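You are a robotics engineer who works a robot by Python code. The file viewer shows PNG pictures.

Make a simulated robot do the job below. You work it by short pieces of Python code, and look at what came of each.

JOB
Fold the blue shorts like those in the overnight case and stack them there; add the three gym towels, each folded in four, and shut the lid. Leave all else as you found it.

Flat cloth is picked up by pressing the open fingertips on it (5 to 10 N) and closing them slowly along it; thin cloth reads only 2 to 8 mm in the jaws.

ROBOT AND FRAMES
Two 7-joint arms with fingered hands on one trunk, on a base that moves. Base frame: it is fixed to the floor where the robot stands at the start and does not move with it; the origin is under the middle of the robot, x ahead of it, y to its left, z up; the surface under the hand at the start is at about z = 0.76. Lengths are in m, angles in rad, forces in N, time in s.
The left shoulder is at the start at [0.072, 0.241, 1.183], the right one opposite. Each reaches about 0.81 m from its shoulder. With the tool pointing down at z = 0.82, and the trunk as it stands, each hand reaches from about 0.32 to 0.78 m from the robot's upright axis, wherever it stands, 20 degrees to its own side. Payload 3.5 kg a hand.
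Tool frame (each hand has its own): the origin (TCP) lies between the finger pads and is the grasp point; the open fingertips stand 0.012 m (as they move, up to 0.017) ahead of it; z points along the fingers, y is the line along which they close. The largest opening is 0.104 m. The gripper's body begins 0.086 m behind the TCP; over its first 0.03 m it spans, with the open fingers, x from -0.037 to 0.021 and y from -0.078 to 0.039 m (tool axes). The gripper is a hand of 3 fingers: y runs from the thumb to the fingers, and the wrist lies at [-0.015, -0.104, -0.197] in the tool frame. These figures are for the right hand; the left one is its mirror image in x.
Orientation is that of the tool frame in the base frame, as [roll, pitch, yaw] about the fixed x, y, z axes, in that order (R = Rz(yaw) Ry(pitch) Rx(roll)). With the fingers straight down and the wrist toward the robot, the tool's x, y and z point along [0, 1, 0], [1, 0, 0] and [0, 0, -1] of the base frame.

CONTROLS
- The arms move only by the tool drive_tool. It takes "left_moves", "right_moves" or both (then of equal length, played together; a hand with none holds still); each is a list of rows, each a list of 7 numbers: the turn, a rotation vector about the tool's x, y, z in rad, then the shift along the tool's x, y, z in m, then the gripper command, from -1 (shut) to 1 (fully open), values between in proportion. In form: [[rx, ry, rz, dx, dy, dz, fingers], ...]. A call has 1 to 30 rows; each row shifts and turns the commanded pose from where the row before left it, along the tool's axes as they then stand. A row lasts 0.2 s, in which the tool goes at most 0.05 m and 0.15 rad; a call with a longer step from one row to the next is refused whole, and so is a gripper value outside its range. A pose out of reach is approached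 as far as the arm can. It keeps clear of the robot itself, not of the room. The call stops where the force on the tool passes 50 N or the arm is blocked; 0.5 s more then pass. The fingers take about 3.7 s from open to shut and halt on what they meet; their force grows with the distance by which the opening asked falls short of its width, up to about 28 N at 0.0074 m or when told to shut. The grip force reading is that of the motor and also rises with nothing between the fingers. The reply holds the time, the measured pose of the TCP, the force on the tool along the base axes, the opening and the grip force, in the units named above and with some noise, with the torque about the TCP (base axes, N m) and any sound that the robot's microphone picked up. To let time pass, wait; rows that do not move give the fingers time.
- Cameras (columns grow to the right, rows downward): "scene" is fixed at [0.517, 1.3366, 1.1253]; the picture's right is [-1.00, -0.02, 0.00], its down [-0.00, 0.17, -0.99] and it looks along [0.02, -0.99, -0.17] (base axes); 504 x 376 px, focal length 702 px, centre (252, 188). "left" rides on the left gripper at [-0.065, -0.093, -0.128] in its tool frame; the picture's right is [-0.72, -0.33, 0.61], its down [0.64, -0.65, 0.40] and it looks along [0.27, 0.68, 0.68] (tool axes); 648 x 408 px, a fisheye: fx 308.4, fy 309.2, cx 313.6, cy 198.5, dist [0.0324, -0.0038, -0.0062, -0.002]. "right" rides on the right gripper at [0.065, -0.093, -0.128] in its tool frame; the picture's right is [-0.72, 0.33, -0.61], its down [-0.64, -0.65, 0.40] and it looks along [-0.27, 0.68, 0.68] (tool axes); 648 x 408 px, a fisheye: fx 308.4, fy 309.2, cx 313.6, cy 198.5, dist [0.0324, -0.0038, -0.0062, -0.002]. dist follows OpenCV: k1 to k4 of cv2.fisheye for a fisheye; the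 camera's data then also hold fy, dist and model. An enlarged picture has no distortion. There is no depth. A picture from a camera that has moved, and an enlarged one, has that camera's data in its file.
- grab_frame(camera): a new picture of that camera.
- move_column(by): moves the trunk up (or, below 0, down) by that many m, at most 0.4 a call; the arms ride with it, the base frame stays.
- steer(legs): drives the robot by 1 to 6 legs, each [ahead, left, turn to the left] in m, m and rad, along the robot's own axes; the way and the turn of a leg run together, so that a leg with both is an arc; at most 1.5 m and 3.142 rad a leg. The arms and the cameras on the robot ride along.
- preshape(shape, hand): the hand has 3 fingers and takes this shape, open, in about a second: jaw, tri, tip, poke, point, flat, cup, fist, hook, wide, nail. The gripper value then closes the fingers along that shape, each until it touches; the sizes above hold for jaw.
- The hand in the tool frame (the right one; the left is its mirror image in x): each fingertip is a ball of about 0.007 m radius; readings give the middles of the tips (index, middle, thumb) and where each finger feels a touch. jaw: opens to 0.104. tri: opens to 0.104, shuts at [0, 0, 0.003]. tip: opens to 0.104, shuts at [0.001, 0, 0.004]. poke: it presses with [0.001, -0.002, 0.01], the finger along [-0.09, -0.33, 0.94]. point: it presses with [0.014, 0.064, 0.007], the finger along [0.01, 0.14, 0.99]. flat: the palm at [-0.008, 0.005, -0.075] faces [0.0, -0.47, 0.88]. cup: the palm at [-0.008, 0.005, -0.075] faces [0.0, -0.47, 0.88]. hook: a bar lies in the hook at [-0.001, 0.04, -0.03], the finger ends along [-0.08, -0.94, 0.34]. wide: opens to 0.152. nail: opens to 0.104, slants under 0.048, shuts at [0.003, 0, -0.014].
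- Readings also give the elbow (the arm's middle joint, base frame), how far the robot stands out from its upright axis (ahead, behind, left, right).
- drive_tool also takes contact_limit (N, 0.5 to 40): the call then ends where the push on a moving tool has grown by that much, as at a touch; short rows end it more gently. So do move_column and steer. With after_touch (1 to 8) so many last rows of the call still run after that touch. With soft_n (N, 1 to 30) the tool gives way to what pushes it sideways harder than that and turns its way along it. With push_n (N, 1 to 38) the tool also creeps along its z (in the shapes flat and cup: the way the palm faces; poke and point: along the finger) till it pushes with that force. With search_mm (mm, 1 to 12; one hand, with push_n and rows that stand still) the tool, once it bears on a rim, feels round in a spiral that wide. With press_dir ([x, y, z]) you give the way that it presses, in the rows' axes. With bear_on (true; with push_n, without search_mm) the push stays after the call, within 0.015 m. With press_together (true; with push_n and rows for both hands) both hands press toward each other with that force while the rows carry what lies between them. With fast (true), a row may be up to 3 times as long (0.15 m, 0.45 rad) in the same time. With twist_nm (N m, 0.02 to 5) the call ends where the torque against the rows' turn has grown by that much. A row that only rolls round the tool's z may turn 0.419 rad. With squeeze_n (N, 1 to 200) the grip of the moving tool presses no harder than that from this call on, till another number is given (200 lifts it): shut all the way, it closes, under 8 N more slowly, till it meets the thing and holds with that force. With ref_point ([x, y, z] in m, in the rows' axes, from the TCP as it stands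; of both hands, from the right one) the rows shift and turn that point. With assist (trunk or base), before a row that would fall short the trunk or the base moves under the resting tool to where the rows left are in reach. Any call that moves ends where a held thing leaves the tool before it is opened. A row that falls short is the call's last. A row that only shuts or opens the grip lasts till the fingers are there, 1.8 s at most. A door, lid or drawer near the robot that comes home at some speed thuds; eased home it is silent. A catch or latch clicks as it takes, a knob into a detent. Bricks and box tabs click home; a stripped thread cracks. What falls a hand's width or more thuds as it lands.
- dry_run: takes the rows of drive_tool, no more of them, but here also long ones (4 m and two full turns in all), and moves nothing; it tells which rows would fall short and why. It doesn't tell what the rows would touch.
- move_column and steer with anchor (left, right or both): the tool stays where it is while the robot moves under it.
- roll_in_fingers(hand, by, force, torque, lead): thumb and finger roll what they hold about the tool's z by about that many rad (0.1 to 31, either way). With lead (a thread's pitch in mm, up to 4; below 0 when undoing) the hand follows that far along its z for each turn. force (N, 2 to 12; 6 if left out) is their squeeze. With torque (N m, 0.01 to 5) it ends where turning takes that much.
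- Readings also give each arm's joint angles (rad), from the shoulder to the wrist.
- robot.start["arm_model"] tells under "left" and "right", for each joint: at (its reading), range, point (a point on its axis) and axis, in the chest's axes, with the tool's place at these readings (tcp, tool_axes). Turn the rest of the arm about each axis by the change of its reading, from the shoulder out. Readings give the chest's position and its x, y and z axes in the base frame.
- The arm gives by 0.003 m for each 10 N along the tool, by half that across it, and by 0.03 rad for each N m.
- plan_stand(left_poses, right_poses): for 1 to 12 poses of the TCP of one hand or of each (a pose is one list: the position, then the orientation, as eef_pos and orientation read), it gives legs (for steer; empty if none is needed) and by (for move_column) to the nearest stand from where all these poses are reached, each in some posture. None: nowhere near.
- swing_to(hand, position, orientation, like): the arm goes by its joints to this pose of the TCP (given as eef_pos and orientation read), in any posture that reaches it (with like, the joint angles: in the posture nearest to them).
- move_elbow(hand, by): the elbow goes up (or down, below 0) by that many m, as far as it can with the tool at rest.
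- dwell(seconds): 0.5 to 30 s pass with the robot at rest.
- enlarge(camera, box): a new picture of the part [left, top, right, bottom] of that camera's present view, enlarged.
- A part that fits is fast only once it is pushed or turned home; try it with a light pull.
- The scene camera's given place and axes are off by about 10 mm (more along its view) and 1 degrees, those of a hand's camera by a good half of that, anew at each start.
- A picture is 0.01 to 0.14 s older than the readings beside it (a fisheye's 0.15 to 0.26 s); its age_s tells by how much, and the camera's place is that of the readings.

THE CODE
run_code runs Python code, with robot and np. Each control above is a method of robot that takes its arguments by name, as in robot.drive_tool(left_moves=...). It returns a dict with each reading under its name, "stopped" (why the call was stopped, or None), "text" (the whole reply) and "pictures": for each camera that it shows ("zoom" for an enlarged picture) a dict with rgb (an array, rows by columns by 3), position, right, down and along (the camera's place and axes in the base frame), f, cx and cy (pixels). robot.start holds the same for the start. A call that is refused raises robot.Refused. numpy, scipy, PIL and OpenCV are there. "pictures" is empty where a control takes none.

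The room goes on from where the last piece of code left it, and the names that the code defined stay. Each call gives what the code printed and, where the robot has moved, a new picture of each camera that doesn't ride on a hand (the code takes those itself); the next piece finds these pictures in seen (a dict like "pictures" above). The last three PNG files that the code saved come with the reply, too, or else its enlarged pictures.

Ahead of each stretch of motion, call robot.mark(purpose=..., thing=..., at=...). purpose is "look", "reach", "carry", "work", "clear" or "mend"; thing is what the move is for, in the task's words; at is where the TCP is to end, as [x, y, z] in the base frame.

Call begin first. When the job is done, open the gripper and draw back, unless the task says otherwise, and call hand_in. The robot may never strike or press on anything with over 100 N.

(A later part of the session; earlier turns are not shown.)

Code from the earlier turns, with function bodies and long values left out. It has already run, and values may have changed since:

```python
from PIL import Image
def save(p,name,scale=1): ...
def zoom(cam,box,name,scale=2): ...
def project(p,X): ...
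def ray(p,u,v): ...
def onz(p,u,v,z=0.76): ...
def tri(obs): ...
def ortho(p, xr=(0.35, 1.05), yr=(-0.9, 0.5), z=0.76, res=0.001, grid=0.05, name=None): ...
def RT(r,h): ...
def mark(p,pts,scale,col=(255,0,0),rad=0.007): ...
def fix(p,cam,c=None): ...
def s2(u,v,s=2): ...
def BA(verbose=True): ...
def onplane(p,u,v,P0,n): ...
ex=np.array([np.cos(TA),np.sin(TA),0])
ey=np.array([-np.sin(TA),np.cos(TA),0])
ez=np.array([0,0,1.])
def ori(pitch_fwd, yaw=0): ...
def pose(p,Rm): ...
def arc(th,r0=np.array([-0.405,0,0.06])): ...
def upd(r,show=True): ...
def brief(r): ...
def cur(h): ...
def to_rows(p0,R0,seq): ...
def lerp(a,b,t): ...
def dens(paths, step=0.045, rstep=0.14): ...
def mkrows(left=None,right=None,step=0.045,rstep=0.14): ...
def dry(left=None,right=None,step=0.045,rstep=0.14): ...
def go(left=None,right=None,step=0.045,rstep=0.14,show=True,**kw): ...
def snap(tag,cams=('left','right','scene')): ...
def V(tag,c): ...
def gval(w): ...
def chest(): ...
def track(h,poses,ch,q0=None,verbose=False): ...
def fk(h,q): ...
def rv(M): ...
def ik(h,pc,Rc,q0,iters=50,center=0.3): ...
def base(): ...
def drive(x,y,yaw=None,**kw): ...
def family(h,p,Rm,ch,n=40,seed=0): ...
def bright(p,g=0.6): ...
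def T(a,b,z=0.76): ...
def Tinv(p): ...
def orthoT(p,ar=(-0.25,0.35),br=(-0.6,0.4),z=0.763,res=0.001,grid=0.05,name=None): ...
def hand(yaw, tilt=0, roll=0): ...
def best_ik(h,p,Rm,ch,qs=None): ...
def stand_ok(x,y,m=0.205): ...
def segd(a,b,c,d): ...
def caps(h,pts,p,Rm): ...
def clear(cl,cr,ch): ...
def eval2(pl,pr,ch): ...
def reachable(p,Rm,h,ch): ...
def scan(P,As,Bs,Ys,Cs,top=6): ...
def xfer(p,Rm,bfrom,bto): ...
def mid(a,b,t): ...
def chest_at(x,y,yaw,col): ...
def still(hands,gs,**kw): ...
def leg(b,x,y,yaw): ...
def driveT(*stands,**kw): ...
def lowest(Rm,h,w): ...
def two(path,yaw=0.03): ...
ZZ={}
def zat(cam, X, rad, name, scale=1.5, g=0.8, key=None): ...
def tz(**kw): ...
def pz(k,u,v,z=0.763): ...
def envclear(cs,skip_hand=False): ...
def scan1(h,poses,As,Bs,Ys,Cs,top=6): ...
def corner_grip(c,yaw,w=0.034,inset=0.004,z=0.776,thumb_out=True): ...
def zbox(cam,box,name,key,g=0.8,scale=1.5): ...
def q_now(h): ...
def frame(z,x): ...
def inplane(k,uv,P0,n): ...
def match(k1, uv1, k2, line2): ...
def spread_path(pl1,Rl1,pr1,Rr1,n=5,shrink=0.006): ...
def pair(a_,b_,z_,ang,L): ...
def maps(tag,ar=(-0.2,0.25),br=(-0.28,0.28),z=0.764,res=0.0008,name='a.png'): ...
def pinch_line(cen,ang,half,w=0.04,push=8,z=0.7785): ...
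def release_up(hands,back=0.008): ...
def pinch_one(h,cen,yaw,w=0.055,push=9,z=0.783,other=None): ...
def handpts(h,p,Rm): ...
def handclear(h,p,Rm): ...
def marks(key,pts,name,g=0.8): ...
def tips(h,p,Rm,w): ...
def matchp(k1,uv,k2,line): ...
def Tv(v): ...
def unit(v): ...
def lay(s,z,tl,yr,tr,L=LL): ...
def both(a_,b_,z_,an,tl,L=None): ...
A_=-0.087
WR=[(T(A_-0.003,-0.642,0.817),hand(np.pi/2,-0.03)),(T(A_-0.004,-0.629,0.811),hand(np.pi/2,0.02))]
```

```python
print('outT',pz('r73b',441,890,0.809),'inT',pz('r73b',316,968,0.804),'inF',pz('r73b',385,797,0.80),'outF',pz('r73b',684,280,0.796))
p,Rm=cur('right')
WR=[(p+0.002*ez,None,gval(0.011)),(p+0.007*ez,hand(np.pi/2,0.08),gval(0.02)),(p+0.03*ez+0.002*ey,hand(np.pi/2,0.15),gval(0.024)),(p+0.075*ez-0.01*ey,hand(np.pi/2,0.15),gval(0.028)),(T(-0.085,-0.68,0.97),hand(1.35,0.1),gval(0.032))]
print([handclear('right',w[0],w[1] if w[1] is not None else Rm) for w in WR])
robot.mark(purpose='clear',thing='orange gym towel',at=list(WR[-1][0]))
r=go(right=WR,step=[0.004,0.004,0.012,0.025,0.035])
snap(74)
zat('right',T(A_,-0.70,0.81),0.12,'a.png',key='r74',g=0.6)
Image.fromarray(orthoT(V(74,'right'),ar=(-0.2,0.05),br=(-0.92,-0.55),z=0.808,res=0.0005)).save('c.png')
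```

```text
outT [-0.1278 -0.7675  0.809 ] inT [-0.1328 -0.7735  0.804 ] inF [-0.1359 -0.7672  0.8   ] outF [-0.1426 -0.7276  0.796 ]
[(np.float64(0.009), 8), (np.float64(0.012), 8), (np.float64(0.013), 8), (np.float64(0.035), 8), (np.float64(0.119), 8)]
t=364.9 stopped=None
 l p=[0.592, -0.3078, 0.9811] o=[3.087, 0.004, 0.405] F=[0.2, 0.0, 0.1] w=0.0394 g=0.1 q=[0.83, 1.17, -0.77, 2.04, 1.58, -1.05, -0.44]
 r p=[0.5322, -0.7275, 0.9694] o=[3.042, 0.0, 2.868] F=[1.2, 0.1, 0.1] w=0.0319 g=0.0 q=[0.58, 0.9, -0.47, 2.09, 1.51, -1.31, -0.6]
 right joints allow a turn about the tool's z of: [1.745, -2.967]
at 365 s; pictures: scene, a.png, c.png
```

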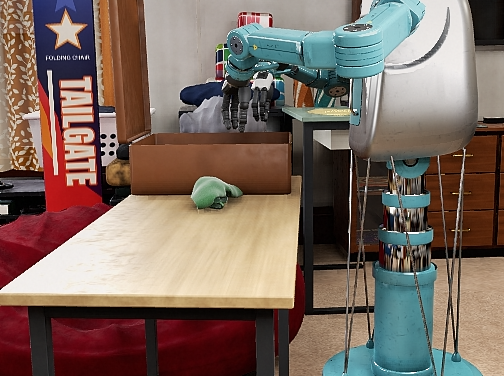

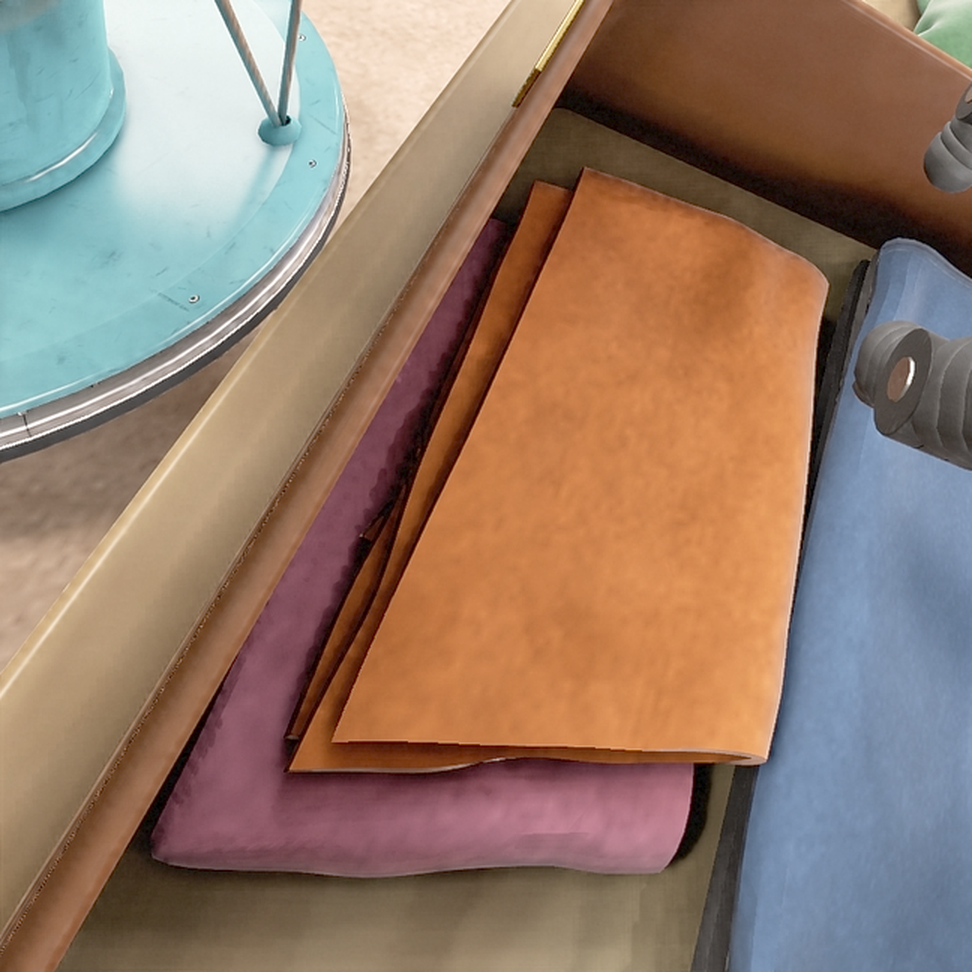

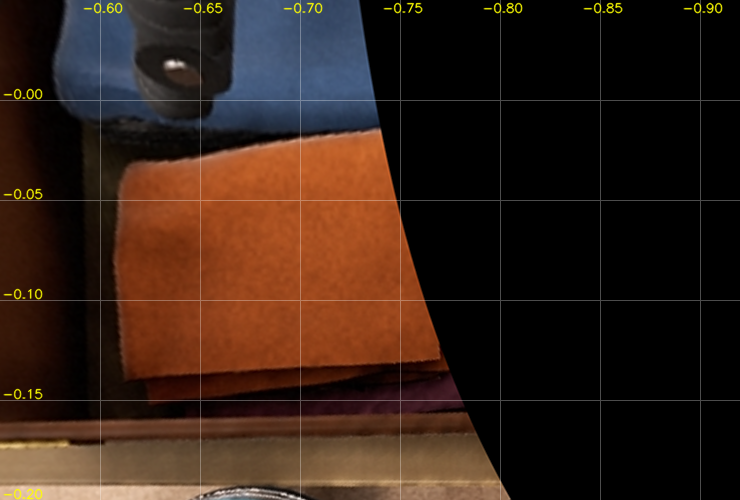

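```python
zat('left',T(0.02,-0.36,0.772),0.055,'a.png',key='l74g',g=0.7)
zat('scene',T(0.03,-0.36,0.78),0.055,'b.png',key='s74g',g=0.7)
zat('right',T(0.02,-0.36,0.775),0.07,'c.png',key='r74g',g=0.7)
print(Tinv(ZZ['l74g']['position']))
```

```text
[-0.1541 -0.2023  1.0982]
at 365 s; pictures: a.png, b.png, c.png
```

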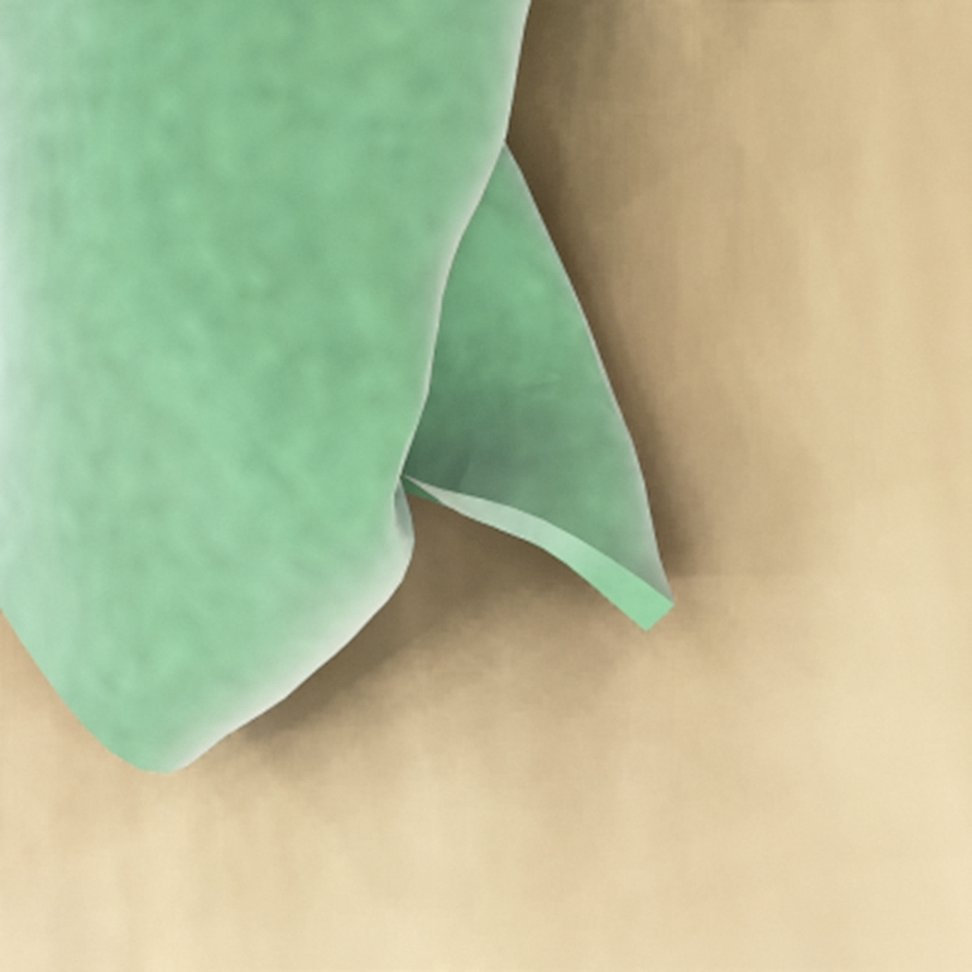

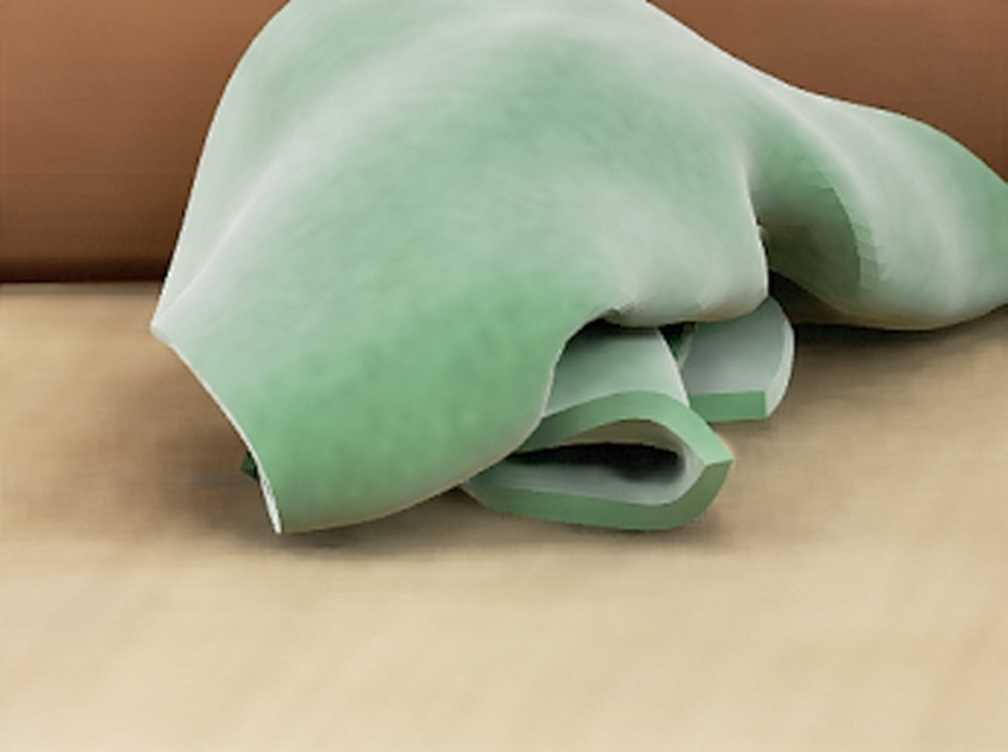

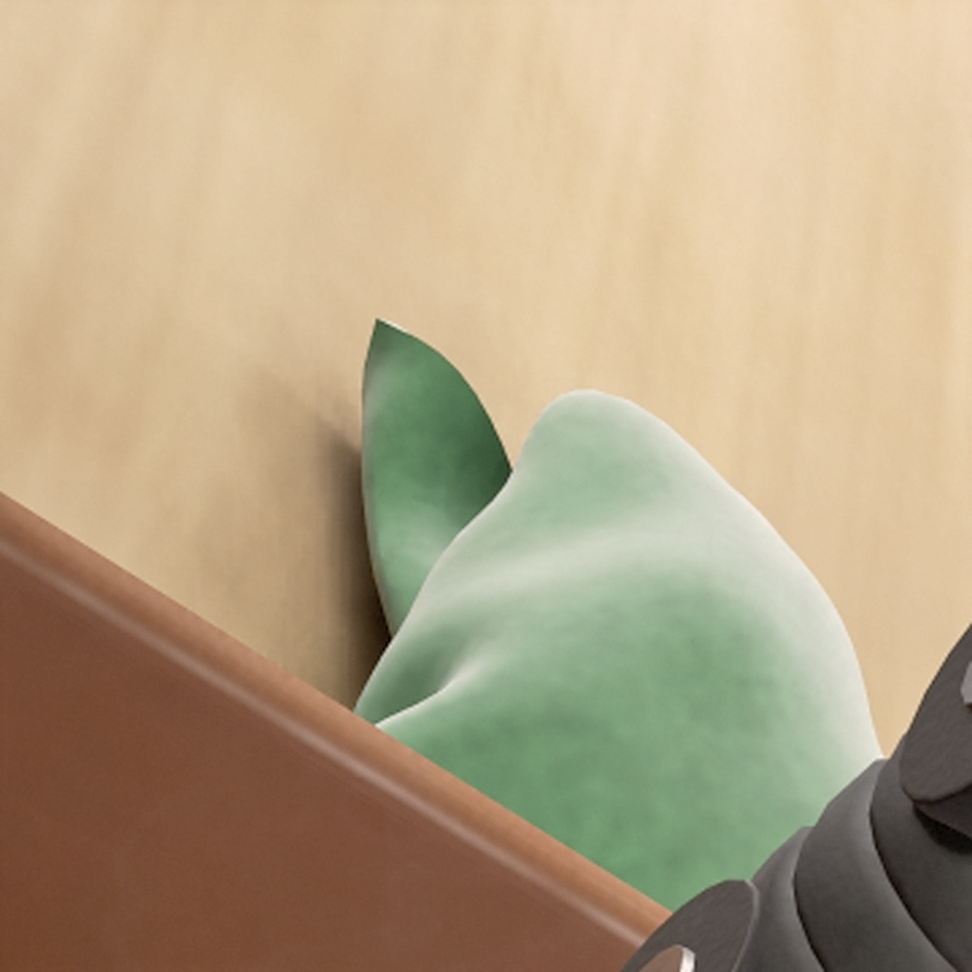

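```python
print('tip',tz(l74g=(660,615),s74g=(720,462),r74g=(377,321)))
up=[(720,462),(695,428),(665,405),(630,403),(590,414),(540,435),(515,450)]
for uv in [(600,570),(545,535),(470,505),(412,482)]: print('upper',matchp('l74g',uv,'s74g',up))
for uv in [(650,520),(635,445),(590,330),(505,143)]: print('spine',pz('l74g',*uv,0.771))
for uv in [(402,480),(412,545),(400,583),(290,697),(165,773)]: print('lobe',pz('l74g',*uv,0.775))
print('lower',[np.round(Tinv(onz(ZZ['s74g'],*s2(*uv,2),0.762)),3) for uv in [(680,515),(600,515),(500,500)]])
```

```text
tip (array([-0.0036, -0.3379,  0.7727]), 0.0013)
upper (array([ 0.0013, -0.3422,  0.7778]), 0.0001, array([692., 426.]))
upper (array([ 0.0064, -0.3465,  0.7801]), 0.0001, array([662., 405.]))
upper (array([ 0.0168, -0.3532,  0.7777]), 0.0, array([597., 412.]))
upper (array([ 0.0273, -0.3603,  0.7723]), 0.0, array([533., 439.]))
spine [-0.0019 -0.3498  0.771 ]
spine [-0.0008 -0.3591  0.771 ]
spine [ 0.0037 -0.3747  0.771 ]
spine [ 0.0132 -0.4024  0.771 ]
lobe [ 0.027  -0.3595  0.775 ]
lobe [ 0.026  -0.3511  0.775 ]
lobe [ 0.0278 -0.3468  0.775 ]
lobe [ 0.0429 -0.3357  0.775 ]
lobe [ 0.0603 -0.3294  0.775 ]
lower [array([ 0.005, -0.355,  0.762]), array([ 0.017, -0.355,  0.762]), array([ 0.033, -0.366,  0.762])]
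at 365 s; pictures: none, as the robot has not moved
```

```python
RG=hand(0.45,0,-0.58); PG=T(0.0015,-0.3565,0.7785); g=gval(0.025)
print([Tinv(q).round(4) for q in tips('left',PG,RG,0.025)])
WL=[(T(-0.03,-0.29,0.89),hand(-0.25,0.0,-0.3),gval(0.03)),(PG-0.07*RG[:,2],RG,g),(PG-0.035*RG[:,2],RG,g)]
t=dry(left=WL+[(PG,)])
if t.startswith('every'):
    robot.mark(purpose='reach',thing='green gym towel',at=list(PG))
    r=go(left=WL,step=[0.04,0.03,0.02])
    zat('left',T(0.008,-0.358,0.773),0.045,'a.png',key='l75',g=0.7); marks('l75',tips('left',PG,RG,0.025),'a.png',g=0.7)
    zat('scene',T(0.02,-0.35,0.79),0.06,'b.png',key='s75',g=0.7); marks('s75',tips('left',PG,RG,0.025),'b.png',g=0.7)
```

```text
[array([ 0.0222, -0.3545,  0.7784]), array([ 0.016 , -0.3417,  0.7691]), array([-0.0162, -0.3669,  0.776 ])]
15 rows: every row is in reach
left fingertips at the last pose, as now bent (base frame): [[0.665, -0.406, 0.779], [0.66, -0.393, 0.769], [0.612, -0.422, 0.776]]
t=368.9 stopped=None
 l p=[0.6301, -0.392, 0.8081] o=[-3.142, 0.576, 1.96] F=[-0.4, 1.0, -0.8] w=0.0251 g=0.1 q=[0.2, 0.58, -0.64, 1.93, 0.02, -0.93, 1.52]
 r p=[0.5321, -0.7277, 0.9695] o=[3.042, 0.0, 2.859] F=[1.8, -0.2, -0.4] w=0.0319 g=0.0 q=[0.58, 0.9, -0.47, 2.09, 1.5, -1.31, -0.59]
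 left joints allow a turn about the tool's z of: [5.934, -2.269]
at 369 s; pictures: scene, a.png, b.png
```

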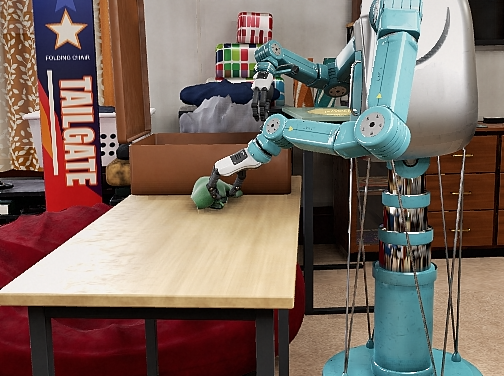

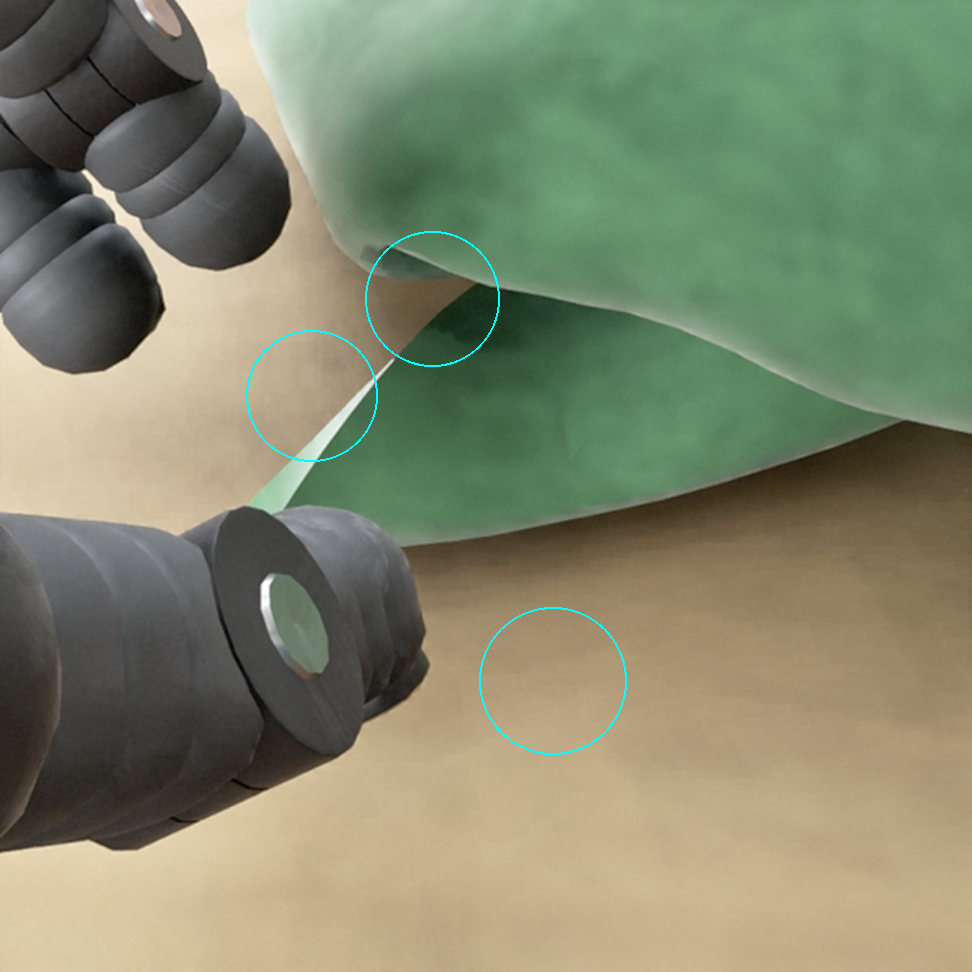

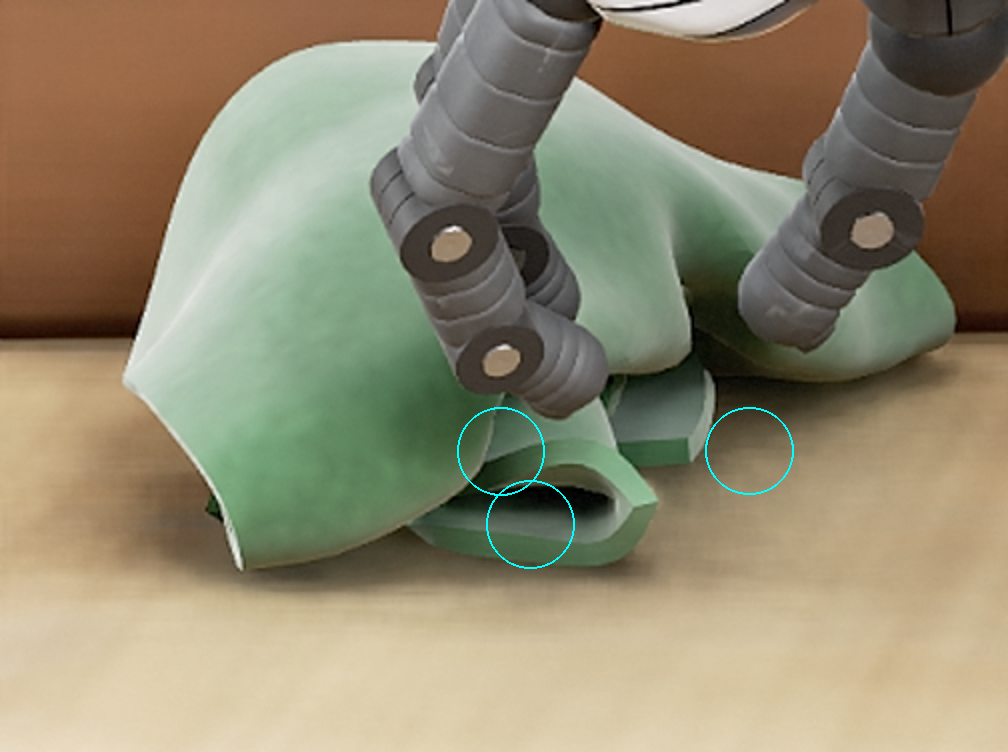

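```python
go(left=[(PG-0.001*ex,)],step=0.012,show=False)
P2=PG-0.004*ey+0.001*ex-0.001*ez
robot.mark(purpose='work',thing='green gym towel',at=list(P2))
go(left=[(PG-0.002*ey,None,gval(0.016)),(P2,None,gval(0.008))],step=0.002,show=False)
r=still(['left'],[-1,-1]); print([x for x in r['text'].split('\n') if 'left_fingertips' in x or 'touch' in x])
zat('left',T(0.008,-0.358,0.773),0.045,'a.png',key='l76',g=0.7)
zat('scene',T(0.02,-0.35,0.79),0.06,'b.png',key='s76',g=0.7)
zat('right',T(0.01,-0.35,0.78),0.06,'c.png',key='r76',g=0.7)
```

```text
t=372.7 stopped=None
 l p=[0.6386, -0.4134, 0.7779] o=[-3.142, 0.576, 1.96] F=[0.3, 1.0, 1.4] w=0.0000 g=12.4 q=[0.22, 0.48, -0.66, 1.78, -0.05, -0.86, 1.52]
 r p=[0.5321, -0.7277, 0.9695] o=[3.042, 0.0, 2.861] F=[1.5, -0.3, -0.1] w=0.0319 g=0.1 q=[0.58, 0.9, -0.47, 2.09, 1.5, -1.31, -0.59]
 left joints allow a turn about the tool's z of: [5.76, -3.316]
['left_fingertips: [[-0.0091, 0.0024, 0.004], [0.0106, -0.0006, 0.0026], [0.0003, -0.0005, 0.0023]]']
at 373 s; pictures: scene, a.png, b.png, c.png
```

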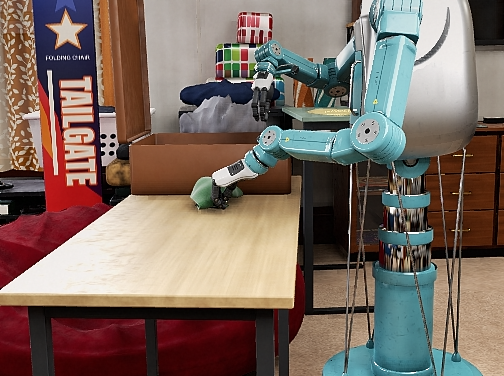

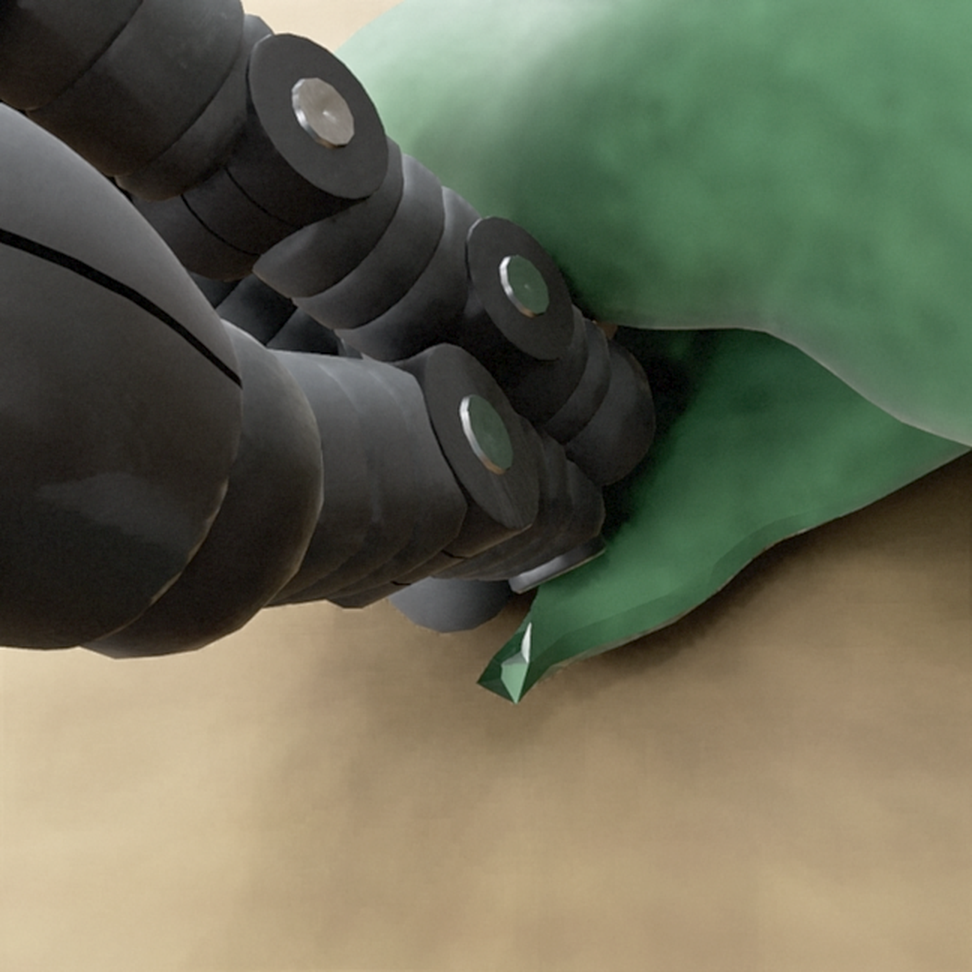

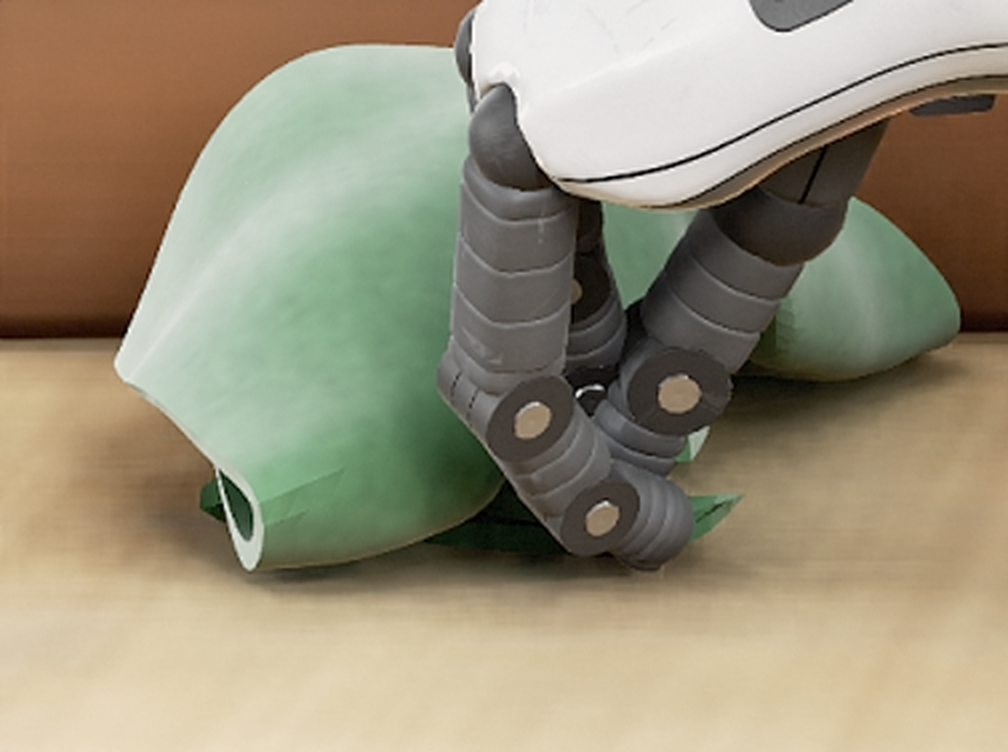

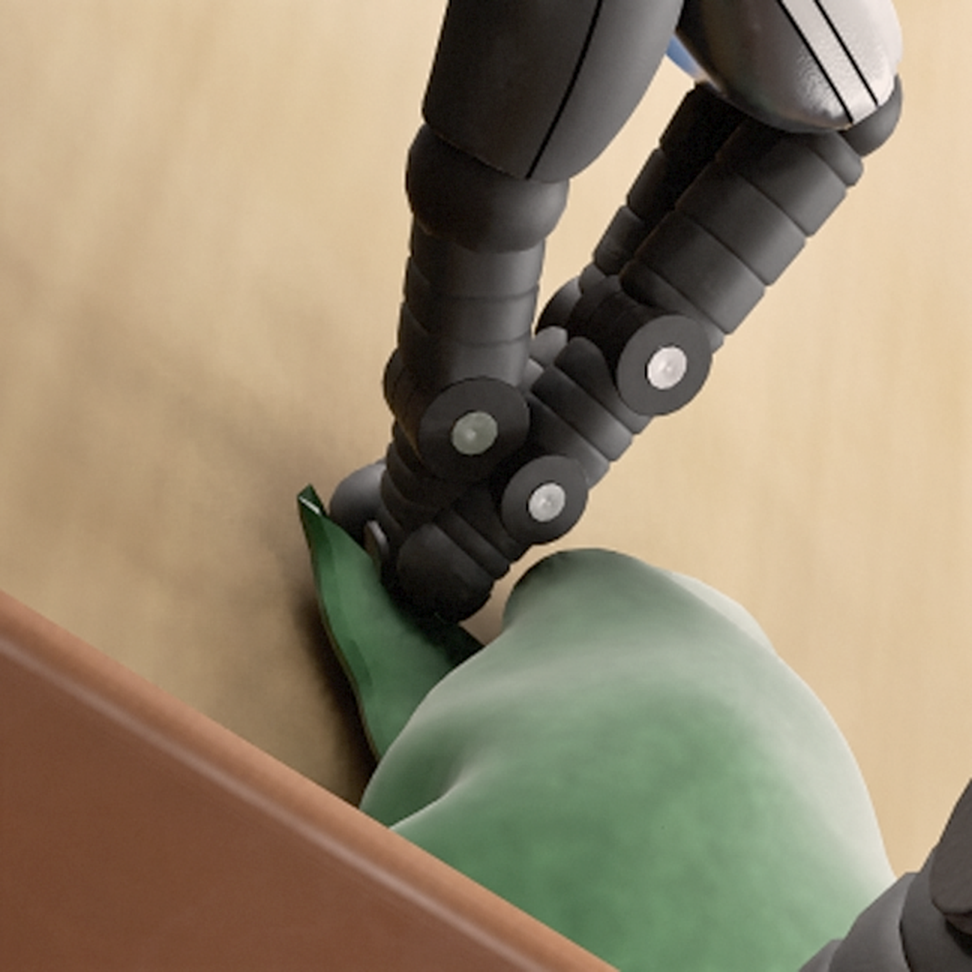

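```python
p,Rm=cur('left')
robot.mark(purpose='mend',thing='green gym towel',at=list(T(-0.003,-0.358,0.773)))
WL=[(p-0.015*Rm[:,2],None,gval(0.012)),(T(-0.008,-0.35,0.812),hand(0.4,0,-0.1),gval(0.036))]
r=go(left=WL,step=[0.008,0.008])
zat('left',T(0.004,-0.358,0.768),0.05,'a.png',key='l77',g=0.7)
zat('scene',T(0.02,-0.35,0.79),0.06,'b.png',key='s77',g=0.7)
snap(77); Image.fromarray(orthoT(V(77,'left'),ar=(-0.06,0.1),br=(-0.45,-0.28),z=0.768,res=0.0002)).save('c.png')
```

```text
t=375.6 stopped=None
 l p=[0.6283, -0.4043, 0.8112] o=[3.136, 0.106, 1.916] F=[-0.3, -0.1, -0.5] w=0.0343 g=0.0 q=[0.45, 0.4, -0.82, 1.86, -0.06, -1.5, 1.29]
 r p=[0.5321, -0.7277, 0.9694] o=[3.042, 0.0, 2.859] F=[1.4, -0.2, -0.2] w=0.0319 g=0.1 q=[0.58, 0.9, -0.47, 2.09, 1.5, -1.31, -0.59]
 left joints allow a turn about the tool's z of: [4.189, -1.222]
at 376 s; pictures: scene, a.png, b.png, c.png
```

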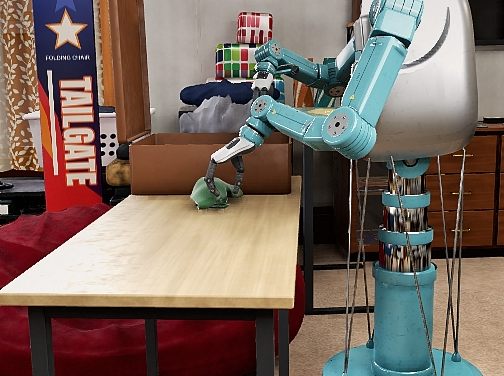

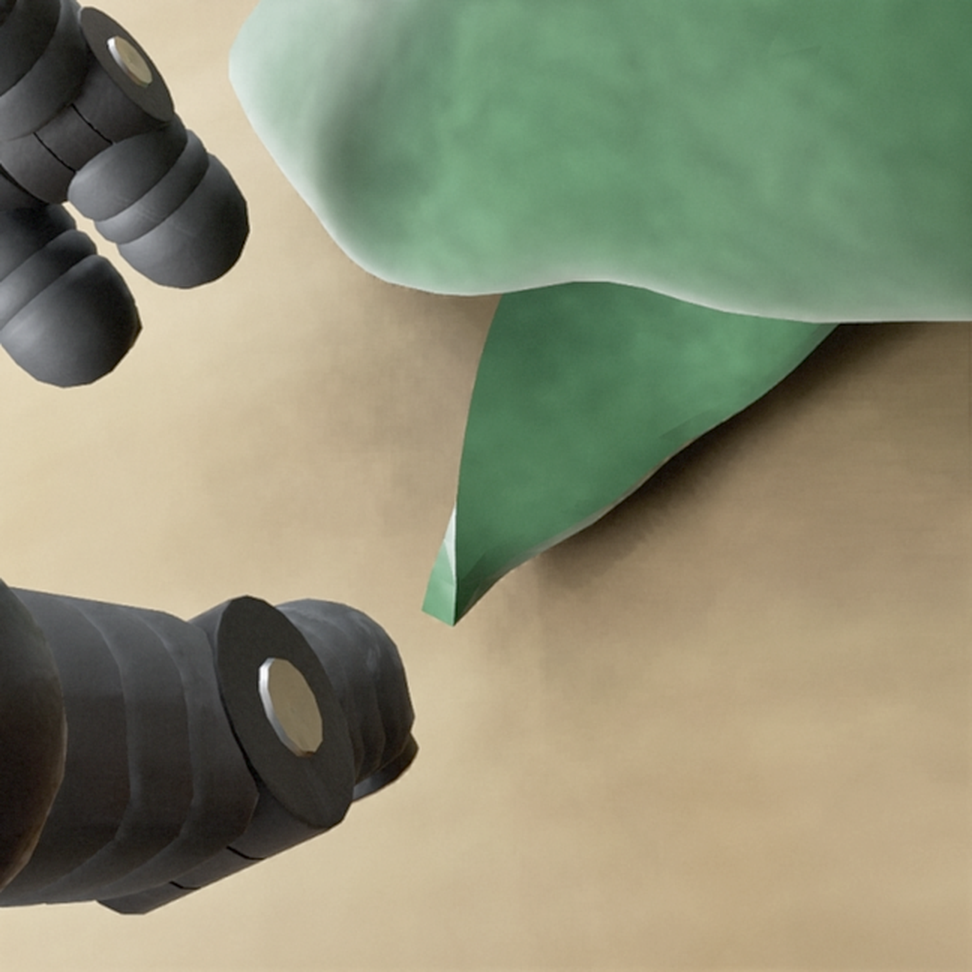

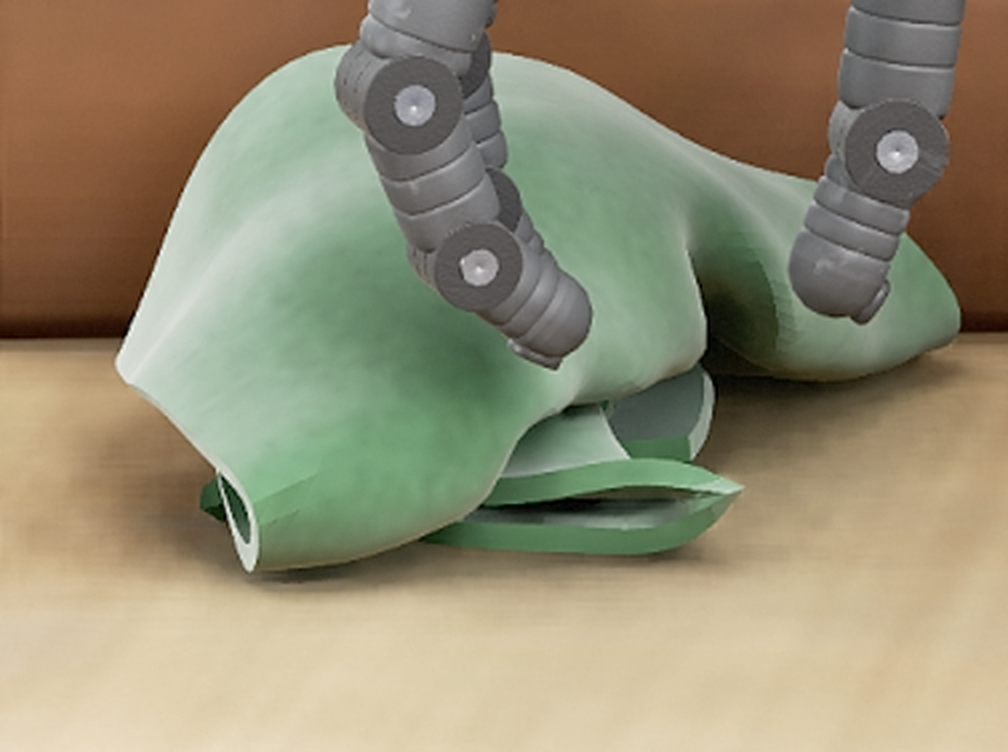

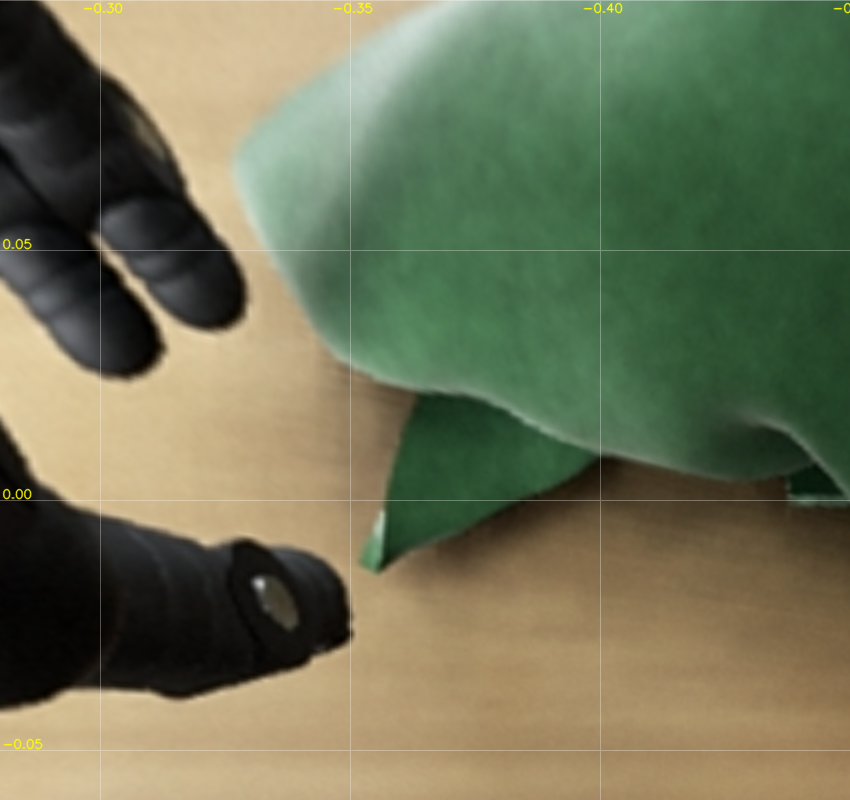

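```python
print(tz(l77=(445,615),s77=(738,488)))
RG=hand(0.9,0,0); PG=T(0.0005,-0.3685,0.7725); g=gval(0.032)
print([Tinv(q).round(4) for q in tips('left',PG,RG,0.032)])
marks('l77',tips('left',PG,RG,0.032),'a.png',g=0.7)
WL=[(PG+0.022*ez-0.004*ex,RG,g),(PG+0.003*ez-0.001*ex,RG,g)]
t=dry(left=WL)
```

```text
(array([-0.0153, -0.3568,  0.772 ]), 0.0001)
[array([ 0.0195, -0.3542,  0.7685]), array([ 0.0062, -0.3436,  0.7685]), array([-0.0144, -0.3873,  0.7695])]
5 rows: every row is in reach
left fingertips at the last pose, as now bent (base frame): [[0.655, -0.407, 0.772], [0.643, -0.396, 0.772], [0.617, -0.441, 0.773]]
at 376 s; pictures: scene, a.png
```

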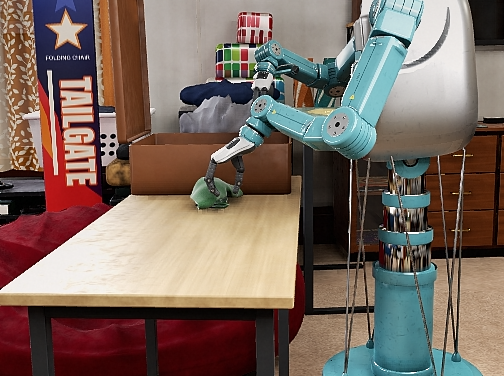

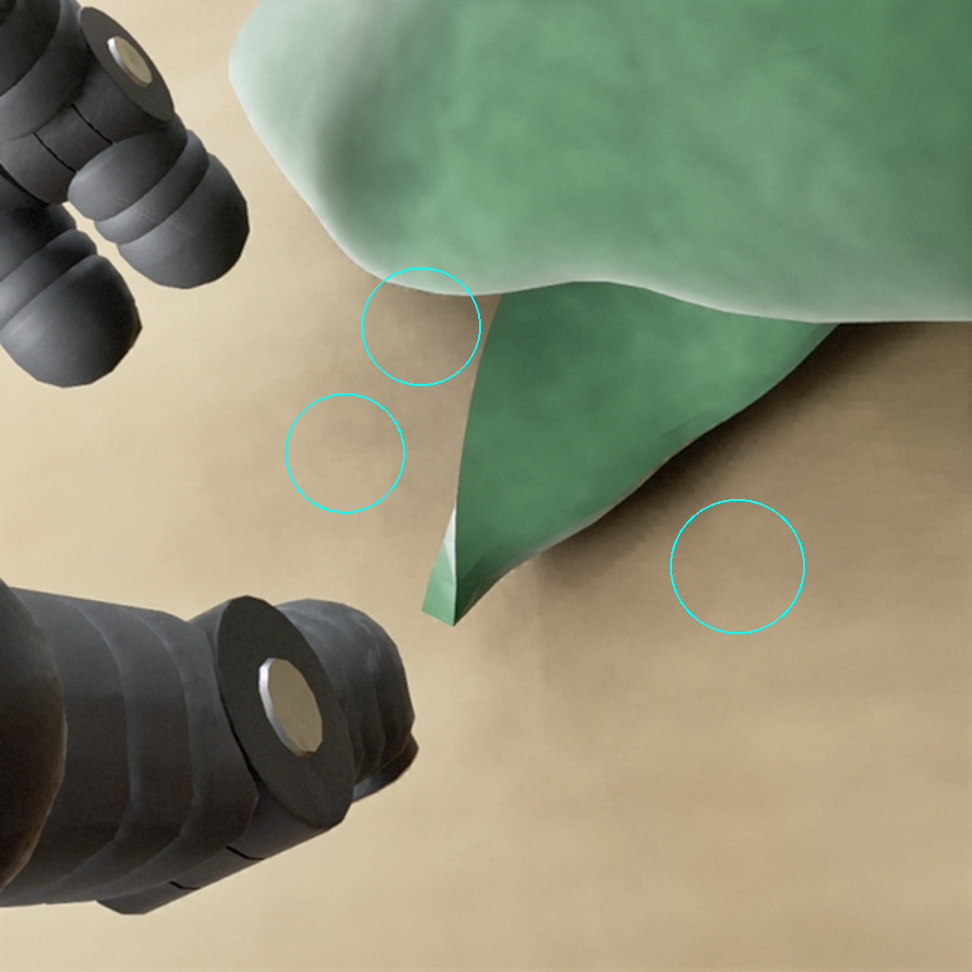

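```python
robot.mark(purpose='reach',thing='green gym towel',at=list(PG))
go(left=WL,step=[0.02,0.008],show=False)
robot.mark(purpose='work',thing='green gym towel',at=list(PG))
still(['left'],[g]*5,push_n=6)
zat('left',T(0.0,-0.368,0.768),0.045,'a.png',key='l78',g=0.7)
r=still(['left'],list(np.linspace(g,-1,7)[1:])+[-1],push_n=6); print([x for x in r['text'].split('\n') if 'left_fingertips' in x or 'touch' in x])
zat('left',T(0.0,-0.368,0.768),0.045,'b.png',key='l78b',g=0.7)
zat('right',T(0.0,-0.36,0.78),0.06,'c.png',key='r78',g=0.7)
```

```text
t=378.7 stopped=None
 l p=[0.6344, -0.422, 0.7724] o=[-3.14, -0.002, 2.407] F=[-0.2, 0.2, 5.4] w=0.0317 g=0.0 q=[0.52, 0.09, -0.81, 1.46, -0.29, -1.74, 1.6]
 r p=[0.5317, -0.7277, 0.9694] o=[3.042, 0.0, 2.859] F=[0.3, -0.2, 0.1] w=0.0319 g=0.0 q=[0.58, 0.9, -0.47, 2.09, 1.5, -1.31, -0.59]
 left_touch: [[-0.0103, 0.0244, 0.0122], [0.0067, 0.0216, 0.0118], [-0.0034, -0.0269, 0.0122]] | left joints allow a turn about the tool's z of: [3.316, -1.396]
t=381.8 stopped=None
 l p=[0.6342, -0.4228, 0.7714] o=[3.138, 0.002, 2.407] F=[-2.5, 1.0, 8.3] w=0.0068 g=27.7 q=[0.52, 0.09, -0.82, 1.45, -0.3, -1.73, 1.6]
 r p=[0.5316, -0.7278, 0.9696] o=[3.042, 0.0, 2.861] F=[0.7, -0.1, 0.0] w=0.0319 g=0.1 q=[0.58, 0.9, -0.47, 2.09, 1.5, -1.31, -0.59]
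 left_touch: [[-0.005, 0.0115, 0.0109], -, -] | left joints allow a turn about the tool's z of: [3.316, -1.222]
['left_fingertips: [[-0.0017, 0.0102, 0.0032], [0.012, 0.0064, 0.002], [0.0008, -0.0061, 0.0009]]', 'left_touch: [[-0.005, 0.0115, 0.0109], -, -]']
at 382 s; pictures: scene, a.png, b.png, c.png
```

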